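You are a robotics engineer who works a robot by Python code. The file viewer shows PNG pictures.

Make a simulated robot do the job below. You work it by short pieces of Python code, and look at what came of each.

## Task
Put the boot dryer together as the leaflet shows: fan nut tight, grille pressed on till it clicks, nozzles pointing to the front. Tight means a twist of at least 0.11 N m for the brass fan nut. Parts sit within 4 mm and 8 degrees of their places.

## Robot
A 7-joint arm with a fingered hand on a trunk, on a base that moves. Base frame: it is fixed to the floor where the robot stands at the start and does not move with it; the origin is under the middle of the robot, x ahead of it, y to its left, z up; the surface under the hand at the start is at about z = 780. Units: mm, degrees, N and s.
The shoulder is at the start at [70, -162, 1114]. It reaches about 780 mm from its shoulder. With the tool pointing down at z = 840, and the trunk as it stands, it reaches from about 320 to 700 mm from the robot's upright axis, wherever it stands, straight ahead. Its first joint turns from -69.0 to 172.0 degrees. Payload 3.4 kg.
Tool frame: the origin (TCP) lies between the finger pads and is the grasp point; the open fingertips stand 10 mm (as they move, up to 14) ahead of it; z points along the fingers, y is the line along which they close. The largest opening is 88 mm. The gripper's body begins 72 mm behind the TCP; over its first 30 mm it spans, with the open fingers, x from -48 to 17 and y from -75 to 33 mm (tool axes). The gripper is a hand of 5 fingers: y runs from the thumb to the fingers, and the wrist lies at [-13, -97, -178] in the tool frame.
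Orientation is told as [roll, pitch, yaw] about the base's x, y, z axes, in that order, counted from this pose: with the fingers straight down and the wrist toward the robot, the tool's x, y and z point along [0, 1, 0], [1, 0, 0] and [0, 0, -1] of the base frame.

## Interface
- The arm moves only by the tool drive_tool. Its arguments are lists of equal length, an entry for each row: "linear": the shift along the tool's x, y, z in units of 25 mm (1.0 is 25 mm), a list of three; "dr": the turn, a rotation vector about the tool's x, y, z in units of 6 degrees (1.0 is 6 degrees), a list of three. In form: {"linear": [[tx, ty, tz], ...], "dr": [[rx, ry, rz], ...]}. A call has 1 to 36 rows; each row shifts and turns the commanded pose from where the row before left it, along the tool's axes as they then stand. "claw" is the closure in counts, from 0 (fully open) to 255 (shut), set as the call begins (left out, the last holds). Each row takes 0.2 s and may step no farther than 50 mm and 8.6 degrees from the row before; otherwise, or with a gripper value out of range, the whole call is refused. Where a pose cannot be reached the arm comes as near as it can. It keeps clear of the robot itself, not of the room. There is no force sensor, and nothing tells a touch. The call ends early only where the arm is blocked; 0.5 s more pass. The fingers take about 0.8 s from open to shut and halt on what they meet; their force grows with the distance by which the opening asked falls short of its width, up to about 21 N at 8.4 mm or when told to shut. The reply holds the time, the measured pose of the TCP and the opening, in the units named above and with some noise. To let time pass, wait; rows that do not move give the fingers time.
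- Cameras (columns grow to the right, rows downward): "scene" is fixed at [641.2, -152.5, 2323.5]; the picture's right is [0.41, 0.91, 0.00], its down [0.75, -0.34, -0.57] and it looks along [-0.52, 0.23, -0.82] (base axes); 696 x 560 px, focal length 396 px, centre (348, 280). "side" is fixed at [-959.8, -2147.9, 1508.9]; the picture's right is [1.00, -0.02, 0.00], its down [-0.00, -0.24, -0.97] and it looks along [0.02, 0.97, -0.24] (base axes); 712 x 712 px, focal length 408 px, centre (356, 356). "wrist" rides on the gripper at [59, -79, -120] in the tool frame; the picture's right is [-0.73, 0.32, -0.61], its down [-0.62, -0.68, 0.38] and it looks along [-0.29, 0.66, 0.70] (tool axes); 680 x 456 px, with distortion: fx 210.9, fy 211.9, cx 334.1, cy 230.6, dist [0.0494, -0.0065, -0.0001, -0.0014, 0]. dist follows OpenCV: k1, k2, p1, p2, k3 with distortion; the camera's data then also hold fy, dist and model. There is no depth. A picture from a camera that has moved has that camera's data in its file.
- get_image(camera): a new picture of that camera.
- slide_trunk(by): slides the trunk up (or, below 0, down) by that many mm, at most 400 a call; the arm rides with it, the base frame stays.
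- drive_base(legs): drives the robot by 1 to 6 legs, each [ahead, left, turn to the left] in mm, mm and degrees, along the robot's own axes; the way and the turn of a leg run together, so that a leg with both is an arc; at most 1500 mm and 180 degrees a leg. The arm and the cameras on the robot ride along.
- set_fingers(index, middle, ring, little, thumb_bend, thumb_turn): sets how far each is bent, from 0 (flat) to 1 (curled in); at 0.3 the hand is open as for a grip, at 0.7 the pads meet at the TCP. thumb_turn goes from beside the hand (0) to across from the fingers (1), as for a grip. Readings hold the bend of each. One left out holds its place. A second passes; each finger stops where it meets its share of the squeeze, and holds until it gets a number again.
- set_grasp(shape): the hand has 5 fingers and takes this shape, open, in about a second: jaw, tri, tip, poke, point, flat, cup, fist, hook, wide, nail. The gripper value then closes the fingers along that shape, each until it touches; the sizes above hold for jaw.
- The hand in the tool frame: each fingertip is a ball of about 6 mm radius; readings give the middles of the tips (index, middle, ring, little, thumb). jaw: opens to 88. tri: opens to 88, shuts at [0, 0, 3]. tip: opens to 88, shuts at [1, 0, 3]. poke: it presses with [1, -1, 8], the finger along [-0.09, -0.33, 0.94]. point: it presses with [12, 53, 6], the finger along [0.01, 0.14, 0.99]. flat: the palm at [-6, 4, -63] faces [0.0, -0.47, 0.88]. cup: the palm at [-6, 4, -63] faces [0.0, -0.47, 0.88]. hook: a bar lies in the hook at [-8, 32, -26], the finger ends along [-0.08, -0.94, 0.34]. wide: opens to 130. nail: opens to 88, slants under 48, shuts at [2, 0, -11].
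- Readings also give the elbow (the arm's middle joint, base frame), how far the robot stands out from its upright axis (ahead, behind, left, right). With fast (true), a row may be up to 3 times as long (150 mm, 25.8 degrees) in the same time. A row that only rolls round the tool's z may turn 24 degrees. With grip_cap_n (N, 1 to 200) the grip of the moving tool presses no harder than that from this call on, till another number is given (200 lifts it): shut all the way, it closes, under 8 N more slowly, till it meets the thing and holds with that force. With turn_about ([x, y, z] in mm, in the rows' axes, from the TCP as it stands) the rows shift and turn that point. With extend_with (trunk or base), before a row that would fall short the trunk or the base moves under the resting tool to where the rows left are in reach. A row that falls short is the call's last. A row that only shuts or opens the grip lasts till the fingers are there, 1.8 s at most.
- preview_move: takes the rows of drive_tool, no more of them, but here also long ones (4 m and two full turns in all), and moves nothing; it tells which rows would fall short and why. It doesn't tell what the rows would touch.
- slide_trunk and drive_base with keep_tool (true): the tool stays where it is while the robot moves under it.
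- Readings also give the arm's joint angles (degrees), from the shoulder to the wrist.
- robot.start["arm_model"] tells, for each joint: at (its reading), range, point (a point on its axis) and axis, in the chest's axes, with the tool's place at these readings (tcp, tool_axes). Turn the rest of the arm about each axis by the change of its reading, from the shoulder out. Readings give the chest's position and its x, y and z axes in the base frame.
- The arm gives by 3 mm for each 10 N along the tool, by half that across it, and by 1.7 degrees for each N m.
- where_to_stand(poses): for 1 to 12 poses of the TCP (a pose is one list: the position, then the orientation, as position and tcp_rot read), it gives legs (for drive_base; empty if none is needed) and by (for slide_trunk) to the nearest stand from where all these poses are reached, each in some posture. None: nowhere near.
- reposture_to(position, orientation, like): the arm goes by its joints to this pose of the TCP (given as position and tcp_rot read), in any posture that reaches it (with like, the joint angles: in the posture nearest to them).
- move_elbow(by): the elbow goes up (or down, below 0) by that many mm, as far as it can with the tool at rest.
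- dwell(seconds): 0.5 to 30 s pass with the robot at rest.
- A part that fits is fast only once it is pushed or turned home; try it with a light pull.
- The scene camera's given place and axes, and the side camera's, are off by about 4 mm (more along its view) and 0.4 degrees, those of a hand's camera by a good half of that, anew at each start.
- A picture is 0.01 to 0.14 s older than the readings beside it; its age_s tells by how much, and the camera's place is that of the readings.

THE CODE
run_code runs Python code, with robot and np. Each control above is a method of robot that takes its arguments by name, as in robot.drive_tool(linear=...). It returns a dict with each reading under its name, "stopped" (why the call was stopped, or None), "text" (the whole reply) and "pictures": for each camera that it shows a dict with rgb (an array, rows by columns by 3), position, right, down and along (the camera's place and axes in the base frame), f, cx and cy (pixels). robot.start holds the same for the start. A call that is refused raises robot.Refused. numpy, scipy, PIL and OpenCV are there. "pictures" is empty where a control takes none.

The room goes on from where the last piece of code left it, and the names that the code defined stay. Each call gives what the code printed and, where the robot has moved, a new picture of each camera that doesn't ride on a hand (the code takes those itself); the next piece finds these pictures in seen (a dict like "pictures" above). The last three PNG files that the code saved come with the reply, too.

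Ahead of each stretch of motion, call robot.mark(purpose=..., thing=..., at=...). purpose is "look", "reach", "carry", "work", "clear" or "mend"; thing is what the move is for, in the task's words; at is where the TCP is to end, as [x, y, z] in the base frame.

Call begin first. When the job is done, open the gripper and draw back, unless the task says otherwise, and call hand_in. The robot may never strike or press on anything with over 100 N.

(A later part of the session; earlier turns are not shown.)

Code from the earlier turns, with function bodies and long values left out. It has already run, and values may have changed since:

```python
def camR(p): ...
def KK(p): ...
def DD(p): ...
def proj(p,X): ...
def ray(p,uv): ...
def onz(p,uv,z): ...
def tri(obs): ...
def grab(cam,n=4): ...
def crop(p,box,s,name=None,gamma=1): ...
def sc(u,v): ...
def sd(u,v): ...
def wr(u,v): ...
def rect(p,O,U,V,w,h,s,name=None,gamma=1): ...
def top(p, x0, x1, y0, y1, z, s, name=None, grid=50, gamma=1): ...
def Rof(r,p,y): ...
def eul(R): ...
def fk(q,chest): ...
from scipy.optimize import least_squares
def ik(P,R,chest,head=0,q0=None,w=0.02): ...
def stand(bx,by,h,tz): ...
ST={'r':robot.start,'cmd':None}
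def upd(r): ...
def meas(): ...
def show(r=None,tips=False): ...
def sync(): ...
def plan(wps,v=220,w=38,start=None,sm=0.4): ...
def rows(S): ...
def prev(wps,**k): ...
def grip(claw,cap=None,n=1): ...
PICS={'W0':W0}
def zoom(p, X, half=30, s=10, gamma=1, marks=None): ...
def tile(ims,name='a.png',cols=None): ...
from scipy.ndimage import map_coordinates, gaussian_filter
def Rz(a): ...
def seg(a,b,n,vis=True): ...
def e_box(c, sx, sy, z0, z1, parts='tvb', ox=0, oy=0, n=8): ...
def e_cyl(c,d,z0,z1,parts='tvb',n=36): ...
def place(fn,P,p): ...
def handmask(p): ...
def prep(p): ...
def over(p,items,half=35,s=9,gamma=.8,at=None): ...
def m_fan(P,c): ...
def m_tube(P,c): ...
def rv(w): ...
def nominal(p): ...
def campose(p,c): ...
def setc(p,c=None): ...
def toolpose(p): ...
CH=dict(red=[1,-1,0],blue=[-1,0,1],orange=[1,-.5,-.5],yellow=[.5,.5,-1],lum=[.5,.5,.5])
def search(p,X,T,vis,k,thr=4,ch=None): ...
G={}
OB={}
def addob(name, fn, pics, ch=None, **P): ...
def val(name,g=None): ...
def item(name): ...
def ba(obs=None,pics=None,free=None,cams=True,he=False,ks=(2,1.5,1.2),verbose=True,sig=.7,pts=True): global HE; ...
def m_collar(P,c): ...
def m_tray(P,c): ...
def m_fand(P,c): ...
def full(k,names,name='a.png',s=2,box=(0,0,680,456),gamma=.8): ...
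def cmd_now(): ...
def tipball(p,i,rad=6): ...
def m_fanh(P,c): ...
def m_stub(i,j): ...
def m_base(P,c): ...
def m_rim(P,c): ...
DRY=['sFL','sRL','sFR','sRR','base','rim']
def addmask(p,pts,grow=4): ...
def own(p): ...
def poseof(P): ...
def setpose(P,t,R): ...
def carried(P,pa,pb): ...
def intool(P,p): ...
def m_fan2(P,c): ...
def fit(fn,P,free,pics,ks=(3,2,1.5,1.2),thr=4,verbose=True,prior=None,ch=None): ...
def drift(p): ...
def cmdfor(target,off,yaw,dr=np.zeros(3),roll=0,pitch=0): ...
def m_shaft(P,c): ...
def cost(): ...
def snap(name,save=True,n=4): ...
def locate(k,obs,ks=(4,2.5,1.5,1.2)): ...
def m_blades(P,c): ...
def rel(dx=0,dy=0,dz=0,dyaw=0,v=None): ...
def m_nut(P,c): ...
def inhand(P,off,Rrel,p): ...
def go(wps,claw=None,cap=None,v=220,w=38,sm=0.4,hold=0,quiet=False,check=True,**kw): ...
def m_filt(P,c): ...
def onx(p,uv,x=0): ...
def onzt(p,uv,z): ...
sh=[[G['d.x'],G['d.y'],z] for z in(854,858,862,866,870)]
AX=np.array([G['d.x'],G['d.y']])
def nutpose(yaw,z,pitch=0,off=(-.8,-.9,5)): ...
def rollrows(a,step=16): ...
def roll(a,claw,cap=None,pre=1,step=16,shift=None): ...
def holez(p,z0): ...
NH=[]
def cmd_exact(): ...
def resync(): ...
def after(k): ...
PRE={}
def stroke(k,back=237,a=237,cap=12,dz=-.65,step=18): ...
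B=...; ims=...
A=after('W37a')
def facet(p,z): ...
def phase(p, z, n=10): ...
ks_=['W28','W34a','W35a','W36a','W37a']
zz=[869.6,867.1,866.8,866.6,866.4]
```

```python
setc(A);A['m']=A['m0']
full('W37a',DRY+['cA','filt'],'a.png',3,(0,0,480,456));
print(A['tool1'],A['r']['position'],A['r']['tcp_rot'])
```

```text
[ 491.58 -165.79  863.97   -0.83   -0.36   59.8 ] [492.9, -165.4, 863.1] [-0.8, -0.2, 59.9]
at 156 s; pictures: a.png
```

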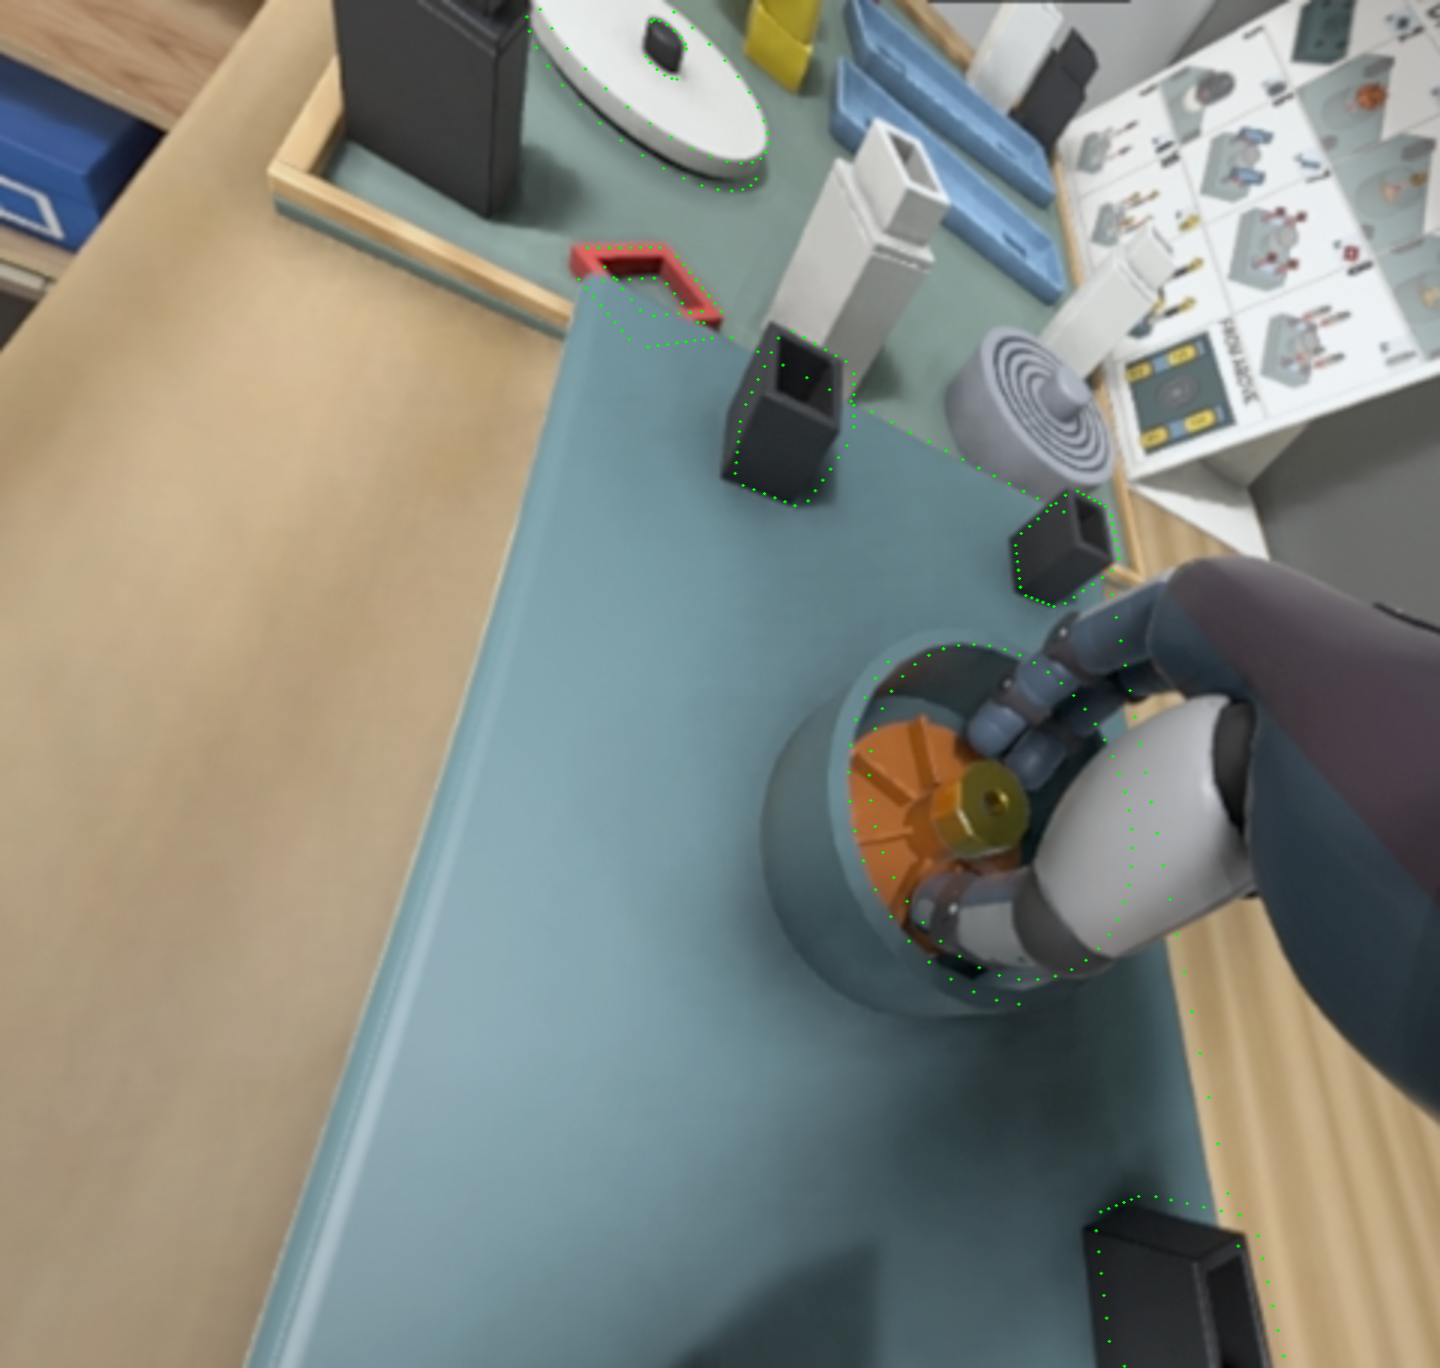

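```python
def m_stub(i,j):
    def f(P,c):
        k=dict(ox=i*P['px']/2,oy=j*P['py']/2,n=6)
        return e_box(c,P['sx'],P['sy'],0,P['h'],'tsb',**k)+e_box(c,P['ix'],P['iy'],0,P['h'],'t',**k)
    return f
G['s.ix']=13.6;G['s.iy']=19.8
old=['W0','W1','W5','W6','W7','W8','W11','W14','W25','W26','W27','W28','W29']
for o,ij in dict(sFL=(-1,1),sRL=(1,1),sFR=(-1,-1),sRR=(1,-1)).items():
    OB[o]['fn']=m_stub(*ij);OB[o]['m'].update(ix='s.ix',iy='s.iy');OB[o]['ch']=None
for o in DRY: OB[o]['pics']=[k for k in OB[o]['pics'] if k in old]
for o in('filt','cA','nutB','nut','cC'): OB[o]['pics']=[k for k in OB[o]['pics'] if k not in('W16','W17','W23')]
def m_filt(P,c): return e_cyl(c,P['D'],0,P['h'],'t')+e_cyl(c,P['D'],P['h0'],P['h'],'b')+e_cyl(c,P['d'],P['h'],P['H'],'Tb',14)
OB['filt']['fn']=m_filt;G['filt.h0']=5;OB['filt']['m']['h0']='filt.h0';G['filt.D']=86.3
ba(he=True,ks=(2,1.5,1.2,1.2))
tile([over(PICS[k],[item(o)],h,s,.7) for k,o,h,s in(('W5','sFL',35,7),('W8','sFL',41,6),('W11','sFL',61,4),('W6','sRL',25,10),('W28','sFL',25,10),('W20','filt',122,2))],cols=3)
```

```text
base.sx=194.63(0.27) base.sy=291.17(0.48) c.h=8.49(0.16) c.ix=21.78(0.13) c.iy=27.36(0.13) c.sx=30.89(0.11) c.sy=37.40(0.13) cA.x=411.00(0.23) cA.y=38.28(0.22) cA.yaw=-43.62(0.25) cB.x=510.77(0.31) cB.y=198.17(0.26) cB.yaw=-37.03(0.36) cC.x=357.00(0.41) cC.y=333.52(0.38) cC.yaw=92.12(0.44) cD.x=488.02(0.52) cD.y=442.51(0.45) cD.yaw=101.92(0.73) d.x=495.44(0.23) d.y=-163.62(0.23) d.yaw=0.20(0.06) d.z=835.82(0.57) fan.D=61.50(0.17) fan.d=17.81(0.19) fan.dh=6.64(0.25) fan.h=18.37(0.22) fan.x=577.77(0.32) fan.y=186.14(0.28) fanB.x=495.81(0.25) fanB.y=-83.36(0.24) filt.D=86.84(0.16) filt.H=23.32(0.36) filt.d=12.76(0.17) filt.h=12.82(0.33) filt.h0=4.22(0.37) filt.x=399.06(0.28) filt.y=161.78(0.26) nut.D=21.11(0.11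) nut.d=5.51(0.23) nut.h=9.91(0.19) nut.x=363.68(0.45) nut.y=387.88(0.42) nutB.x=473.30(0.31) nutB.y=137.69(0.30) rim.D=87.80(0.15) rim.d=78.97(0.12) rim.h=35.30(0.14) s.h=33.06(0.12) s.ix=14.02(0.06) s.iy=20.20(0.07) s.py=209.51(0.27) s.sx=19.33(0.05) s.sy=25.42(0.05) t.ix=21.07(0.14) t.iy=27.39(0.11) t.pitch=103.83(0.13) t1.x=561.19(0.35) t1.y=261.26(0.30) t1.yaw=0.30(0.11) t2.x=570.72(0.46) t2.y=369.49(0.39) t2.yaw=11.80(0.11) zm=787.52(0.55)
HE [ 0.92 -0.36  0.21 -0.1  -0.25  0.2 ] [0.19 0.2  0.55 0.04 0.03 0.06]
W28 c-HE [-0.31  0.36 -0.04  0.01  0.01 -0.06] sd [0.25 0.3  0.58]
W29 c-HE [ 0.37  0.15  0.16 -0.03 -0.03 -0.01] sd [0.24 0.2  0.58]
W3 c-HE [ 0.14  0.24 -0.44 -0.01 -0.01  0.  ] sd [0.34 0.31 0.6 ]
W4 c-HE [-0.34  0.23 -0.16 -0.   -0.01 -0.03] sd [0.34 0.31 0.6 ]
W5 c-HE [ 0.38 -0.56  0.82 -0.06 -0.01  0.06] sd [0.23 0.23 0.6 ]
W6 c-HE [-0.25  0.13  0.78  0.01  0.01  0.02] sd [0.22 0.26 0.57]
W7 c-HE [-0.98  0.37  0.21  0.    0.01  0.  ] sd [0.22 0.22 0.57]
W8 c-HE [-0.35  0.24  0.13 -0.01  0.02 -0.  ] sd [0.23 0.22 0.58]
res sFL/W8:68:0.73 sFL/W11:68:0.57 sFL/W14:72:0.35 sFL/W25:67:0.58 sFL/W26:67:0.57 sFL/W28:65:0.66 sRL/W1:67:0.56 sRL/W5:56:0.46 sRL/W6:62:0.24 sRL/W7:40:0.55 sRL/W8:61:0.43 sRL/W11:68:0.22 sRL/W14:67:0.12 sRL/W27:46:0.34 sRL/W29:52:0.43 sFR/W0:65:0.52 sFR/W1:67:0.61 sFR/W5:71:0.54 sFR/W6:12:0.27 sFR/W8:70:0.50 sFR/W11:62:0.41 sFR/W14:65:0.19 sFR/W25:48:0.38 sFR/W26:54:1.00 sFR/W28:43:0.44 sRR/W0:65:0.54 sRR/W1:63:0.59 sRR/W6:60:0.39 sRR/W7:15:0.63 sRR/W14:8:0.27 sRR/W27:66:0.40 sRR/W29:65:0.33 base/W0:19:0.25 base/W1:32:0.37 base/W5:40:0.59 base/W6:40:0.31 base/W14:26:0.56 base/W25:31:0.41 base/W26:35:0.35 base/W27:27:0.49 base/W28:24:0.27 base/W29:30:0.35 rim/W0:47:0.21 rim/W1:70:0.39 rim/W5:25:0.22 rim/W6:50:0.20 rim/W7:38:0.23 rim/W8:26:0.22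 rim/W11:43:0.29 rim/W14:53:0.25 rim/W25:47:0.18 rim/W26:44:0.27 rim/W27:45:0.21 rim/W28:47:0.30 rim/W29:44:0.26 fanB/W6:66:0.22 nut/W1:66:0.20 nut/W15:66:0.23 nutB/W21:60:0.31 nutB/W22:54:0.35
at 156 s; pictures: a.png
```

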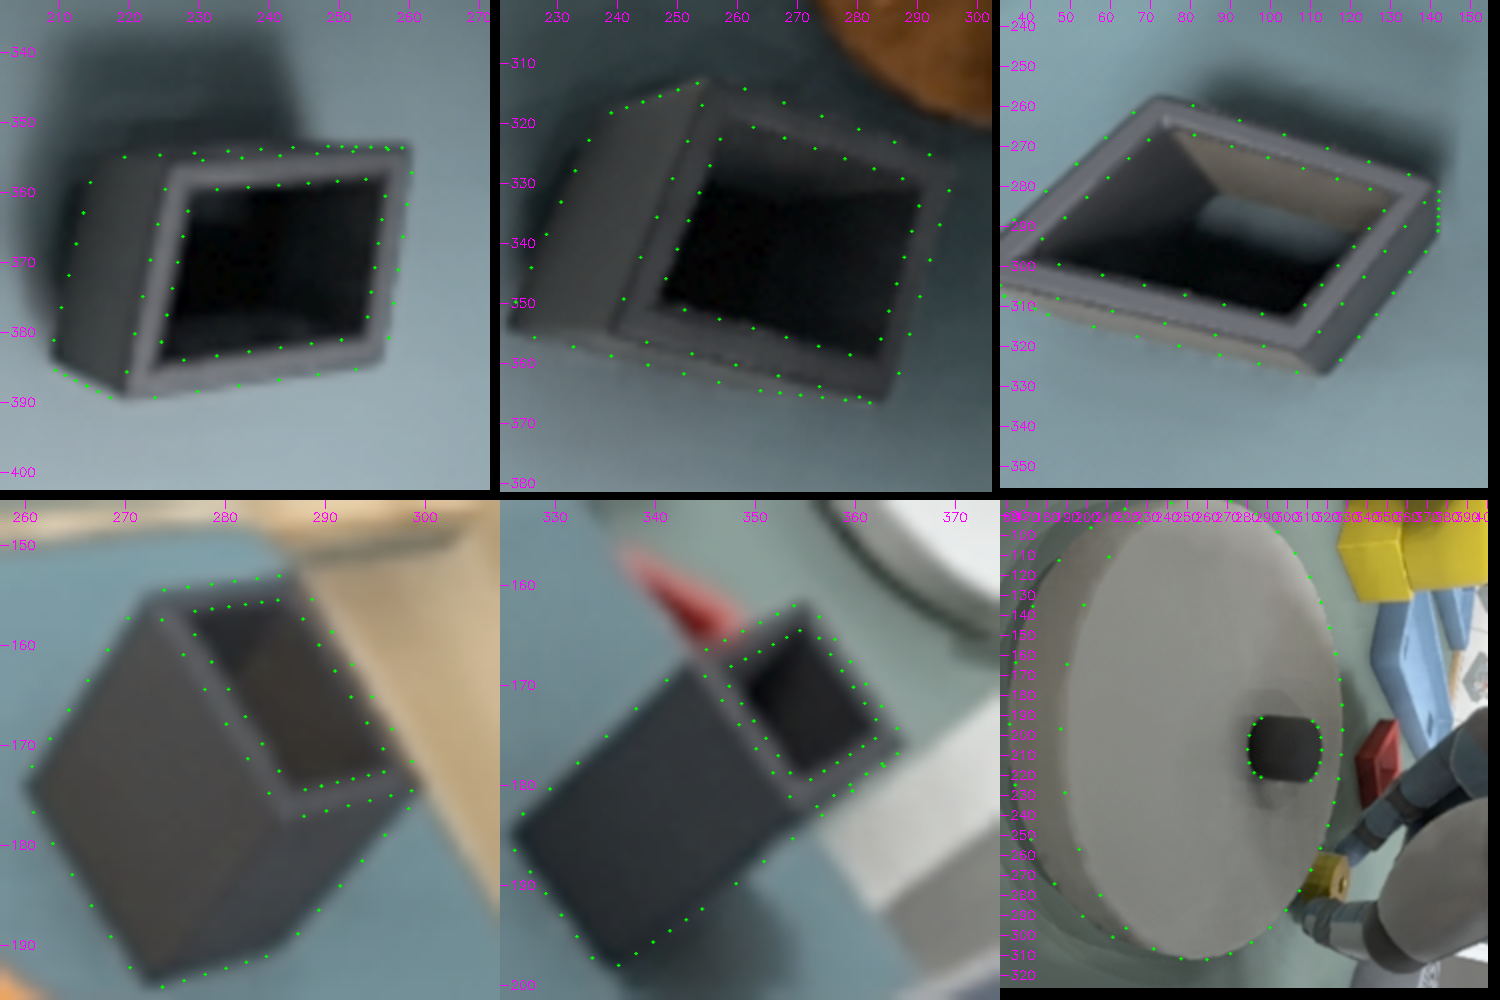

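```python
import copy
for n in 'x y yaw'.split(): G['d0.'+n]=G['d.'+n]
for o in DRY:
    OB[o+'0']={**OB[o],'m':{k:(v.replace('d.','d0.') if v in('d.x','d.y','d.yaw') else v) for k,v in OB[o]['m'].items()},'pics':list(OB[o]['pics'])};OB[o]['pics']=[]
def dryer(k,obs=None,extra=(),ks=(5,3,2,1.5,1.2),verbose=True):
    global AX
    obs=list(DRY if obs is None else obs)+list(extra);add=[o for o in obs if k not in OB[o]['pics']]
    for o in add: OB[o]['pics'].append(k)
    p=PICS[k];setc(p)
    ba(obs=obs,pics=[k],free=['d.x','d.y','d.yaw'],ks=ks,verbose=verbose)
    for o in add: OB[o]['pics'].remove(k)
    AX=np.array([G['d.x'],G['d.y']]);t,R=toolpose(p);p['dry']=(G['d.x'],G['d.y'],G['d.yaw'])
    if verbose: print('tool',t,eul(R),'drift',drift(p))
def m_dec(P,c):
    o=[];R_=P['D']/2;a=np.radians(36*np.arange(11))
    V=np.c_[R_*np.cos(a),R_*np.sin(a),0*a]
    for i in range(10):
        mid=(V[i]+V[i+1])/2;f=mid[:2]@(c[:2]-mid[:2])>0
        o.append(seg(V[i]+[0,0,P['h']],V[i+1]+[0,0,P['h']],4));o.append(seg(V[i],V[i+1],3,f))
    return o
def nutfit(k,z0):
    p=own(PICS[k]);best=None
    for y0 in(0,9,18,27):
        P=fit(m_dec,dict(x=AX[0],y=AX[1],z=z0-9.9,D=21.9,h=9.9,yaw=y0),'x y z yaw',[p],ks=(1.5,1.2,1),verbose=False,prior=dict(x=1.5,y=1.5))
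        X,T,v=place(m_dec,P,p);q,nn,ok,w=search(p,X,T,v,1);e=np.mean(np.minimum(abs(((proj(p,X)-q)*nn).sum(1))[ok],.6))
        if best is None or e<best[0]: best=(e,P)
    P=best[1];print(k,'top %.2f phase(rel. dryer) %.1f err %.2f'%(P['z']+9.9,(P['yaw']-G['d.yaw'])%36,best[0]),np.array([P['x'],P['y']])-AX);return P
ims=[]
for k,z in(('W28',869.6),('W34a',867),('W35a',866.6),('W36a',866),('W37a',865.5)):
    dryer(k,verbose=k=='W37a');print(PICS[k]['dry']);P=nutfit(k,z);ims.append(over(PICS[k],[(m_dec,P)],22,12,.6))
tile(ims,cols=3)
```

```text
(np.float64(495.3192994658), np.float64(-164.0934217274104), np.float64(0.10030143758845188))
W28 top 869.36 phase(rel. dryer) 7.1 err 0.25 [-0.31 -0.16]
(np.float64(495.9208742896278), np.float64(-163.99196148286487), np.float64(0.13323877983461113))
W34a top 867.21 phase(rel. dryer) 31.6 err 0.34 [-0.49 -0.49]
(np.float64(495.3088188050925), np.float64(-164.13441638021575), np.float64(0.1528717006272817))
W35a top 866.24 phase(rel. dryer) 24.0 err 0.31 [ 0.01 -0.11]
(np.float64(495.9710916631662), np.float64(-163.4238400591943), np.float64(0.13838811882491353))
W36a top 866.32 phase(rel. dryer) 13.9 err 0.26 [-0.15 -0.24]
d.x=495.10(0.71) d.y=-163.03(0.71) d.yaw=0.28(0.10)
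W37a c-HE [-0.03  0.01 -1.1  -0.02 -0.02  0.  ] sd [0.7  0.7  0.12]
res sFL/W37a:43:0.42 sRL/W37a:69:0.90 sRR/W37a:22:0.32 base/W37a:14:0.56 rim/W37a:13:0.85
tool [ 492.25 -165.6   864.64] [-0.83 -0.3  59.85] drift [-2.85 -2.3   1.99 -0.58 -0.13 -0.18]
(np.float64(495.1039780700146), np.float64(-163.02819931546526), np.float64(0.2797746349743705))
W37a top 864.96 phase(rel. dryer) 12.8 err 0.29 [-0.58 -0.04]
at 156 s; pictures: a.png
```

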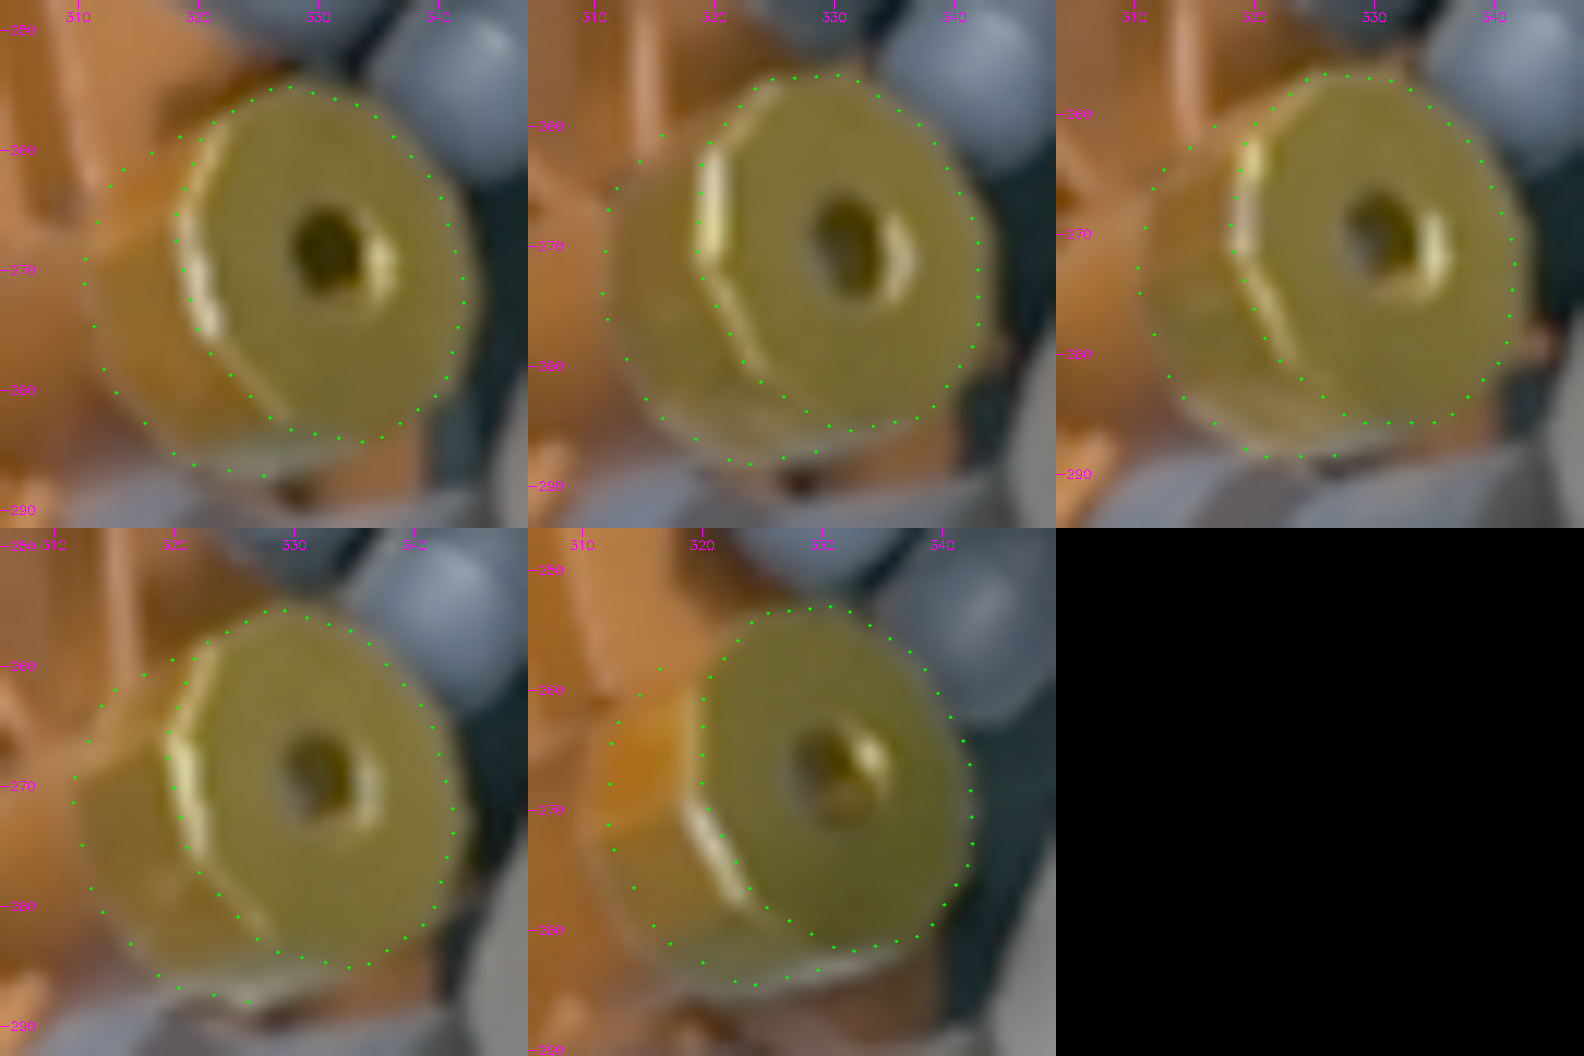

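```python
def m_stubc(i,j):
    def f(P,c): return e_box(c,P['sx'],P['sy'],0,P['h'],'Tbs',ox=i*P['px']/2,oy=j*P['py']/2,n=6)
    return f
CH['lum']=[.5,.5,.5]
for o,ij in dict(sFL=(-1,1),sRL=(1,1),sFR=(-1,-1),sRR=(1,-1)).items():
    OB[o+'c']={**OB[o],'fn':m_stubc(*ij),'ch':'blue','pics':[]}
def dryer(k,obs=None,extra=(),ks=(1.8,1.4,1.2),verbose=True,coarse=(6,4,3)):
    global AX
    obs=list(DRY if obs is None else obs)+list(extra);p=PICS[k];setc(p)
    oc=[o+'c' if o+'c' in OB else o for o in obs]
    for ob,kk,vb in((oc,coarse,False),(obs,ks,verbose)):
        if not kk: continue
        add=[o for o in ob if k not in OB[o]['pics']]
        for o in add: OB[o]['pics'].append(k)
        ba(obs=ob,pics=[k],free=['d.x','d.y','d.yaw'],ks=kk,verbose=vb)
        for o in add: OB[o]['pics'].remove(k)
    AX=np.array([G['d.x'],G['d.y']]);t,R=toolpose(p);p['dry']=(G['d.x'],G['d.y'],G['d.yaw'])
    if verbose: print('tool',t,eul(R),'drift',drift(p))
G['d.x'],G['d.y']=493,-163
dryer('W37a',extra=['filt']);P=nutfit('W37a',865.5)
full('W37a',DRY+['filt',(m_dec,P)],'a.png',3,(100,0,480,456));
```

```text
d.x=492.12(0.36) d.y=-165.03(0.42) d.yaw=-0.06(0.07)
W37a c-HE [-0.76 -0.21 -0.    0.04 -0.01  0.02] sd [0.35 0.44 0.1 ]
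res sFL/W37a:63:0.28 sRL/W37a:66:0.45 sRR/W37a:43:0.33 base/W37a:16:0.60 rim/W37a:44:0.31 filt/W37a:53:0.24
tool [ 492.79 -166.16  863.55] [-0.83 -0.24 59.83] drift [-2.31 -2.86  0.9  -0.57 -0.08 -0.2 ]
W37a top 867.28 phase(rel. dryer) 10.3 err 0.38 [-0.14 -0.29]
at 156 s; pictures: a.png
```

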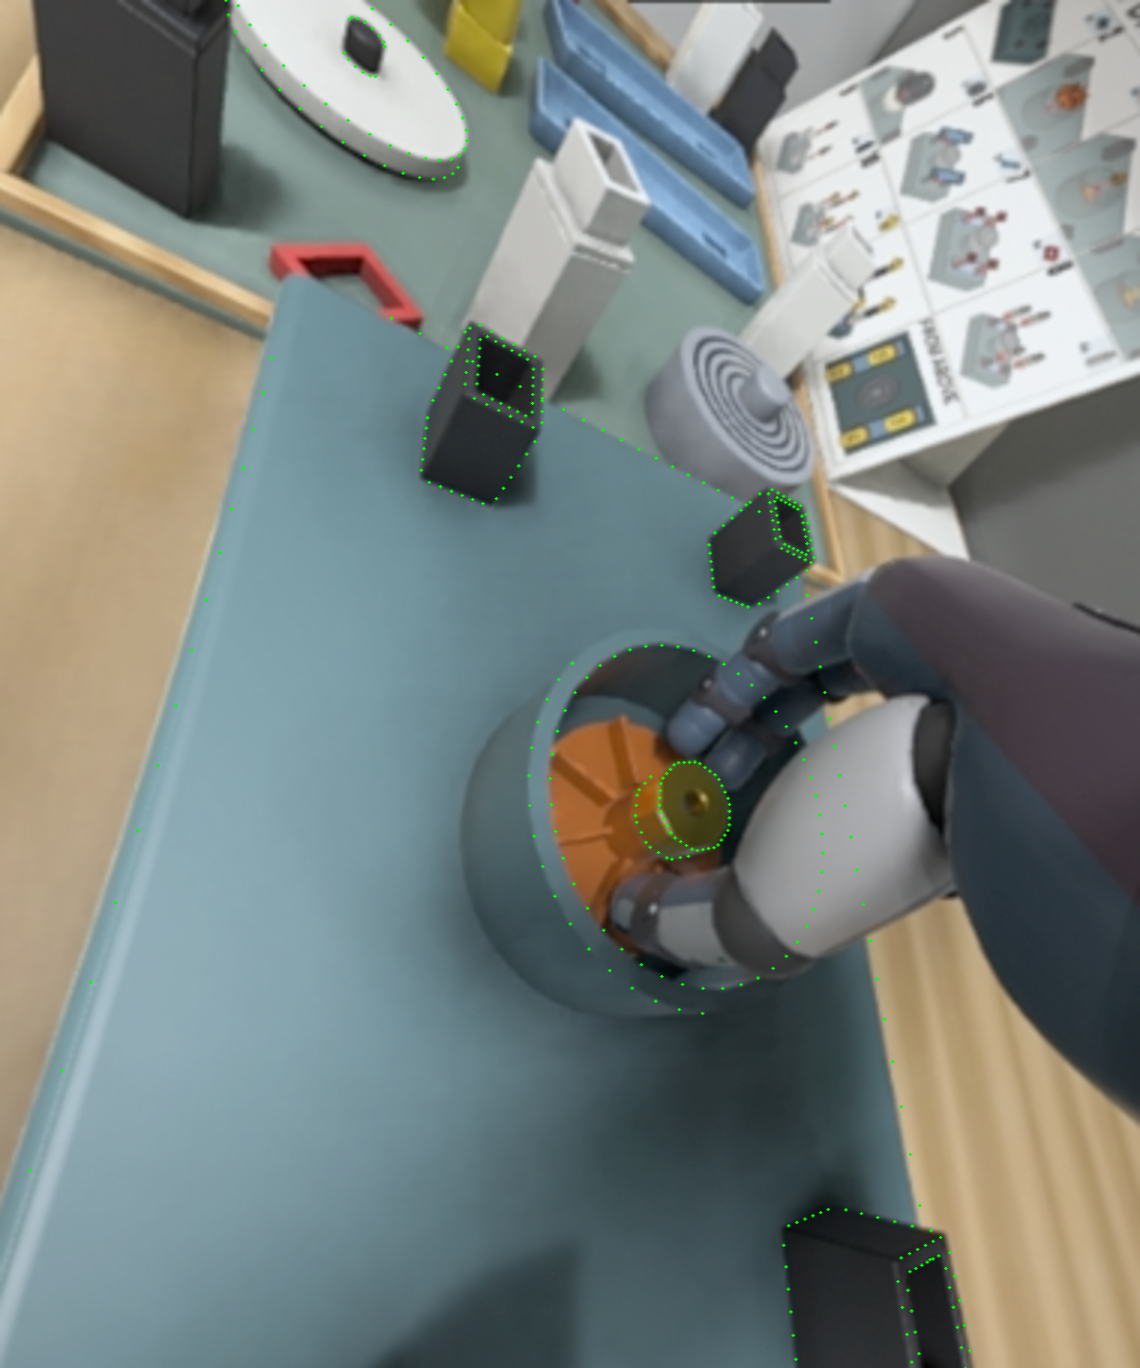

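```python
robot.mark(purpose='work',thing='fan nut',at=[492,-165,864])
go([rel(-.7,1.2,.3)],claw=255,cap=200,hold=3);print(ST['r']['fingertips']);y0=meas()[5]-ST['cmd'][5]
roll(50,255,pre=0,step=17);print(ST['r']['fingertips'],'yaw lag',meas()[5]-ST['cmd'][5]-y0)
B=snap('W38',save=False);print(B['tool1'])
r=upd(robot.drive_tool(linear=[[0,0,0]]*2,dr=[[0,0,0]]*2,claw=160));show()
A=snap('W39',save=False);print(A['tool1']);addmask(A,[(308,270),(330,255),(342,275),(312,290)])
dryer('W39');P=nutfit('W39',866.4)
tile([over(A,[(m_dec,P)],22,12,.6),zoom(B,(325,272),22,12,.6),facet(A,866.4)])
```

```text
t 158.6 pos [495.4, -162.1, 861.7] rot [-0.4, -0.1, 59.9] open 10.0 stop None q [80.8, 66.3, -113.2, 87.0, 127.8, -34.0, -67.0] chest [25.1, 123.0, 1213.8]
  cmd [ 494.4  -162.1   862.95   -0.26   -0.17   60.03] meas-cmd [ 1.    0.   -1.25 -0.14  0.07 -0.13]
[[8.5, 8.8, 3.1], [-8.5, 8.0, 3.1], [-20.9, -3.8, -54.5], [-31.0, -4.1, -58.9], [1.4, -17.2, 1.8]]
t 160.3 pos [495.5, -163.2, 862.7] rot [-0.2, -0.6, 10.3] open 6.3 stop None q [80.9, 70.6, -115.4, 107.8, 36.7, -31.7, 59.9] chest [26.9, 124.3, 1213.9]
  cmd [ 494.4  -162.1   862.95   -0.26   -0.17   10.03] meas-cmd [ 1.1  -1.1  -0.25  0.06 -0.43  0.27]
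[[10.3, 5.9, 3.0], [-4.2, 9.4, 4.6], [-20.9, -3.8, -54.5], [-31.5, -3.3, -59.9], [-7.4, -13.9, 0.4]] yaw lag 0.40000000000000213
[ 495.65 -163.93  864.91   -0.2    -0.72   10.14]
t 161.8 pos [492.8, -161.2, 864.0] rot [-0.2, -0.6, 10.4] open 33.2 stop None q [80.9, 70.7, -115.4, 108.3, 36.7, -32.0, 60.0] chest [23.1, 125.0, 1214.3]
  cmd [ 494.4  -162.1   862.95   -0.26   -0.17   10.03] meas-cmd [-1.6   0.9   1.05  0.06 -0.43  0.37]
[ 492.47 -161.35  864.83   -0.26   -0.68   10.09]
d.x=492.50(0.70) d.y=-164.54(0.70) d.yaw=-0.01(0.07)
W39 c-HE [-0.    0.01 -0.78  0.01 -0.03 -0.  ] sd [0.7  0.7  0.08]
res sFL/W39:68:0.33 sRL/W39:66:0.15 sFR/W39:33:0.24 sRR/W39:12:0.33 base/W39:35:0.91 rim/W39:40:0.29
tool [ 492.63 -161.27  865.2 ] [-0.26 -0.63 10.25] drift [-1.77  0.83  2.25 -0.01 -0.47  0.21]
W39 top 865.89 phase(rel. dryer) 3.8 err 0.35 [-0.08  0.32]
at 162 s; pictures: scene, side, a.png
```

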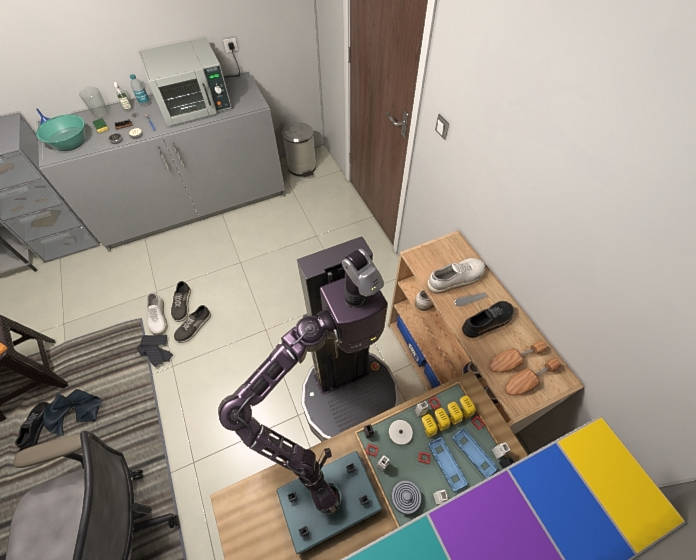

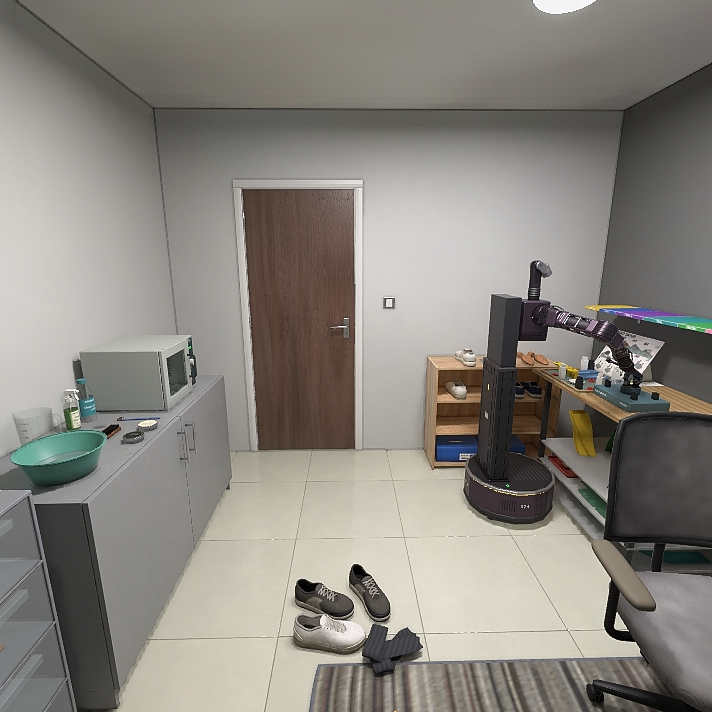

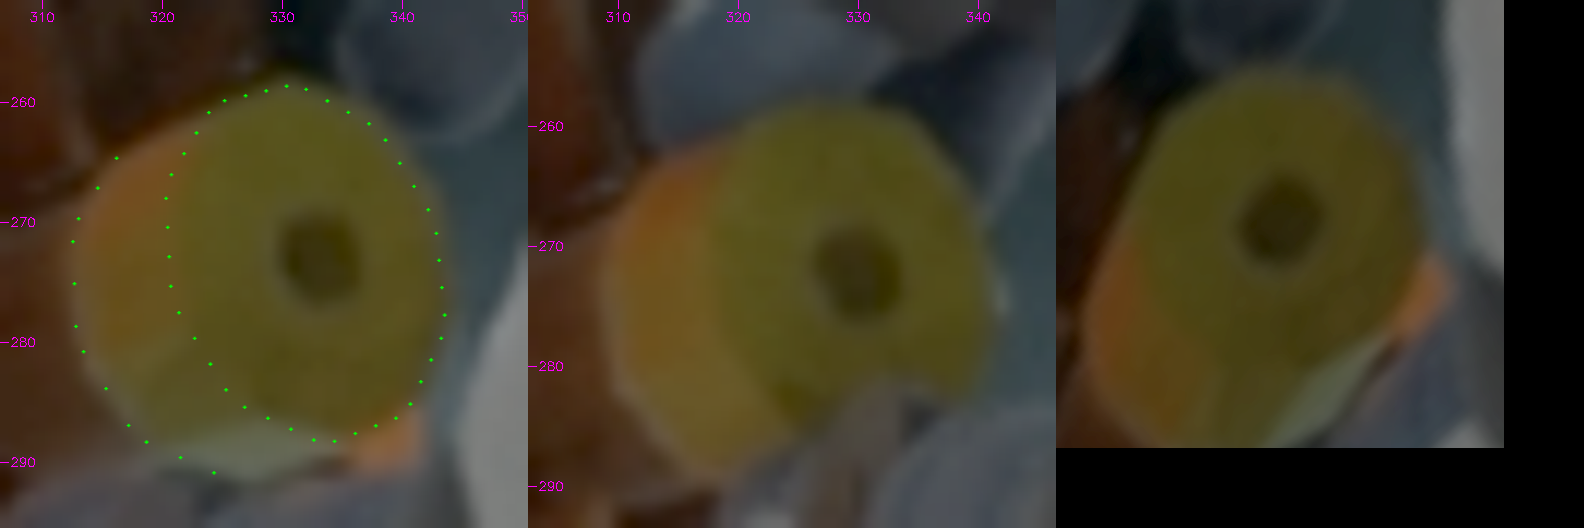

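```python
roll(-50,160,pre=0,shift=[-.6,-1.6,0],step=20)
A=snap('W40',save=False);addmask(A,[(308,270),(330,255),(342,275),(312,290)]);dryer('W40',extra=['filt']);P=nutfit('W40',866.4)
t,R=toolpose(A);d=AX-t[:2];print('off',d)
go([rel(d[0],d[1],0)],claw=255,cap=200,hold=2);print(ST['r']['fingertips'])
roll(60,255,pre=0,step=20);print(ST['r']['fingertips'])
roll(-60,160,pre=2,step=20)
B=snap('W41',save=False);addmask(B,[(308,270),(330,255),(342,275),(312,290)]);dryer('W41',extra=['filt']);P=nutfit('W41',866.4)
def facet(p,z):
    return np.ascontiguousarray(rect(p,[p['dry'][0]+20,p['dry'][1]+20,z],[0,-1,0],[-1,0,0],40,40,13,gamma=.6))
tile([facet(PICS[k],866.4) for k in('W37a','W40','W41')])
```

```text
t 163.8 pos [491.9, -164.5, 864.6] rot [-0.6, 0.0, 60.0] open 33.4 stop None q [79.6, 67.3, -110.2, 87.7, 125.3, -35.6, -65.3] chest [25.0, 121.8, 1210.4]
  cmd [ 493.8  -163.7   862.95   -0.26   -0.17   60.03] meas-cmd [-1.9  -0.8   1.65 -0.34  0.17 -0.03]
d.x=492.61(0.36) d.y=-164.99(0.42) d.yaw=0.01(0.07)
W40 c-HE [-0.33 -0.42 -0.13  0.04 -0.02 -0.  ] sd [0.36 0.44 0.1 ]
res sFL/W40:63:0.23 sRL/W40:63:0.38 sRR/W40:43:0.26 base/W40:18:0.56 rim/W40:44:0.36 filt/W40:53:0.18
tool [ 493.02 -165.64  865.18] [-0.62 -0.01 59.93] drift [-0.78 -1.94  2.23 -0.37  0.15 -0.1 ]
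W40 top 867.14 phase(rel. dryer) 10.9 err 0.31 [-0.01 -0.48]
off [-0.41  0.65]
t 166.1 pos [493.3, -164.3, 863.4] rot [-0.4, 0.1, 60.1] open 11.7 stop None q [79.5, 67.0, -110.3, 87.5, 125.3, -35.5, -65.2] chest [26.0, 124.0, 1210.7]
  cmd [ 493.39 -163.05  862.95   -0.26   -0.17   60.03] meas-cmd [-0.09 -1.25  0.45 -0.14  0.27  0.07]
[[7.3, 9.1, 3.8], [-8.4, 9.8, 4.2], [-20.7, -5.4, -52.9], [-30.1, -6.0, -58.2], [0.2, -15.7, 1.6]]
t 167.8 pos [494.8, -164.5, 863.4] rot [0.0, -0.5, 0.5] open 8.3 stop None q [71.1, 70.7, -103.4, 110.5, 32.0, -42.2, 69.4] chest [26.3, 123.1, 1213.2]
  cmd [ 493.39 -163.05  862.95   -0.26   -0.17    0.03] meas-cmd [ 1.41 -1.45  0.45  0.26 -0.33  0.47]
[[7.2, 8.4, 3.0], [-8.7, 8.7, 2.2], [-20.8, -2.9, -55.2], [-30.9, -3.4, -58.8], [-11.0, -12.3, 0.6]]
t 170.7 pos [492.9, -165.3, 863.8] rot [-0.4, -0.3, 59.8] open 33.4 stop None q [74.8, 67.7, -103.8, 87.3, 122.6, -37.1, -63.9] chest [25.2, 122.8, 1212.6]
  cmd [ 493.39 -163.05  862.95   -0.26   -0.17   60.03] meas-cmd [-0.49 -2.25  0.85 -0.14 -0.13 -0.23]
d.x=492.63(0.36) d.y=-165.03(0.42) d.yaw=0.02(0.07)
W41 c-HE [-0.5   0.3  -0.44  0.    0.02  0.02] sd [0.36 0.44 0.09]
res sFL/W41:64:0.21 sRL/W41:64:0.42 sRR/W41:44:0.31 base/W41:16:0.60 rim/W41:43:0.33 filt/W41:54:0.23
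tool [ 493.47 -165.56  864.36] [-0.39 -0.32 59.67] drift [ 0.08 -2.51  1.41 -0.14 -0.16 -0.36]
W41 top 867.23 phase(rel. dryer) 7.7 err 0.39 [-0.23 -0.02]
at 171 s; pictures: scene, side, a.png
```

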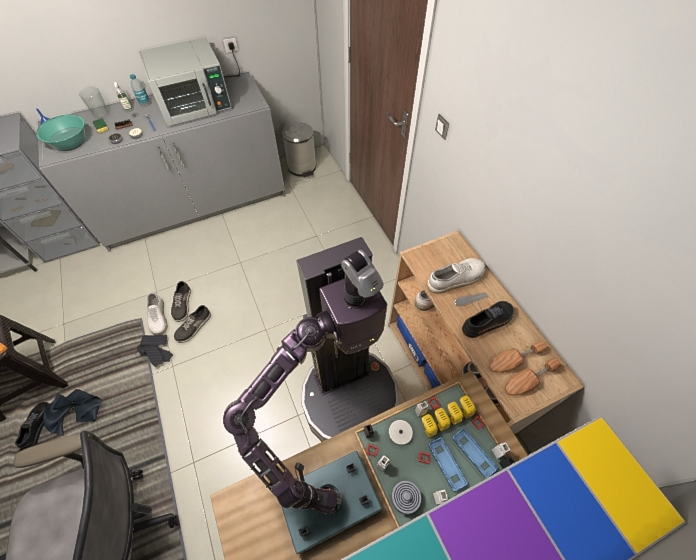

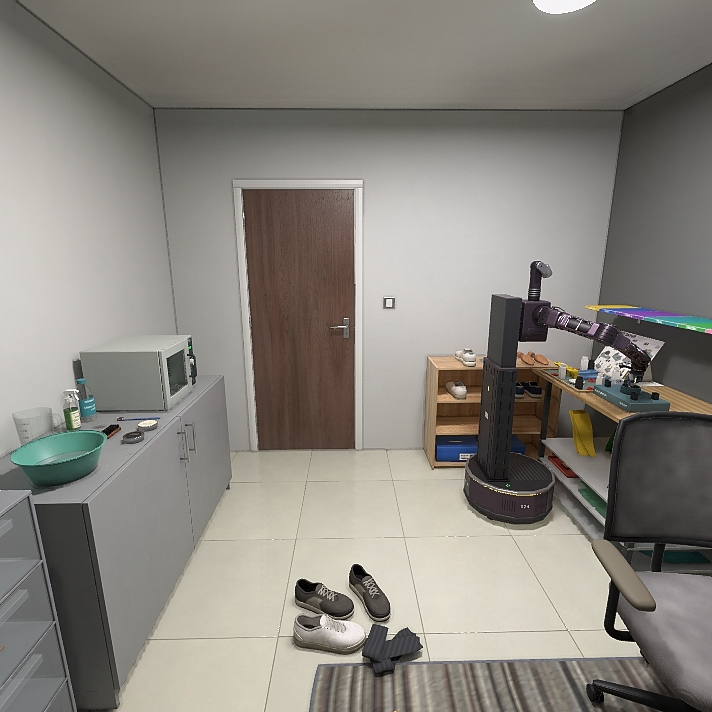

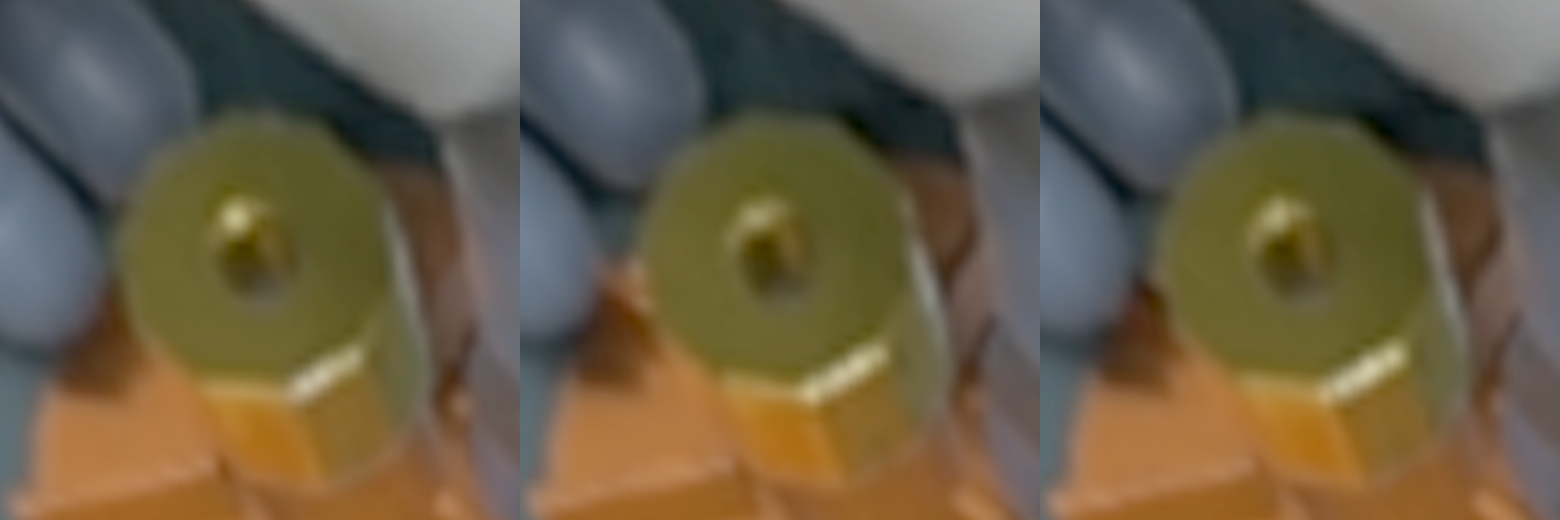

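```python
def m_fanfar(P,c): return e_cyl(c,P['D'],0,P['h0'],'T',90)
def m_hub(P,c): return e_cyl(c,P['d'],P['h0'],P['h'],'t',40)
F=val('fanB');ims=[]
for k in('W14','W25','W28','W41'):
    p=PICS[k];dx,dy=p['dry'][:2] if 'dry' in p else (G['d0.x'],G['d0.y'])
    P={**F,'x':dx,'y':dy,'yaw':13,'hb':9}
    P=fit(m_fanfar,P,'z',[p],ch='orange',ks=(2,1.5))
    P=fit(m_blades,P,'yaw',[p],ks=(2,1.5),verbose=False)
    if k=='W14': fit(m_hub,P,'z',[p],ks=(2,1.5))
    ims.append(over(p,[(m_fan,P),(m_blades,P)],42,9,.6))
tile(ims,cols=2)
tile([zoom(PICS[k],(315,275),22,14,.6,[[[PICS[k]['dry'][0],PICS[k]['dry'][1],z] for z in(854,856,858,866)]]) for k in('W28','W36a','W41')],'b.png')
```

```text
z=837.66(0.51) | n 43 res 0.41
z=836.81(0.83) | n 34 res 0.61
z=838.09(0.15) | n 27 res 0.12
z=837.82(0.74) | n 24 res 0.52
z=837.13(0.18) | n 21 res 0.15
at 171 s; pictures: a.png, b.png
```

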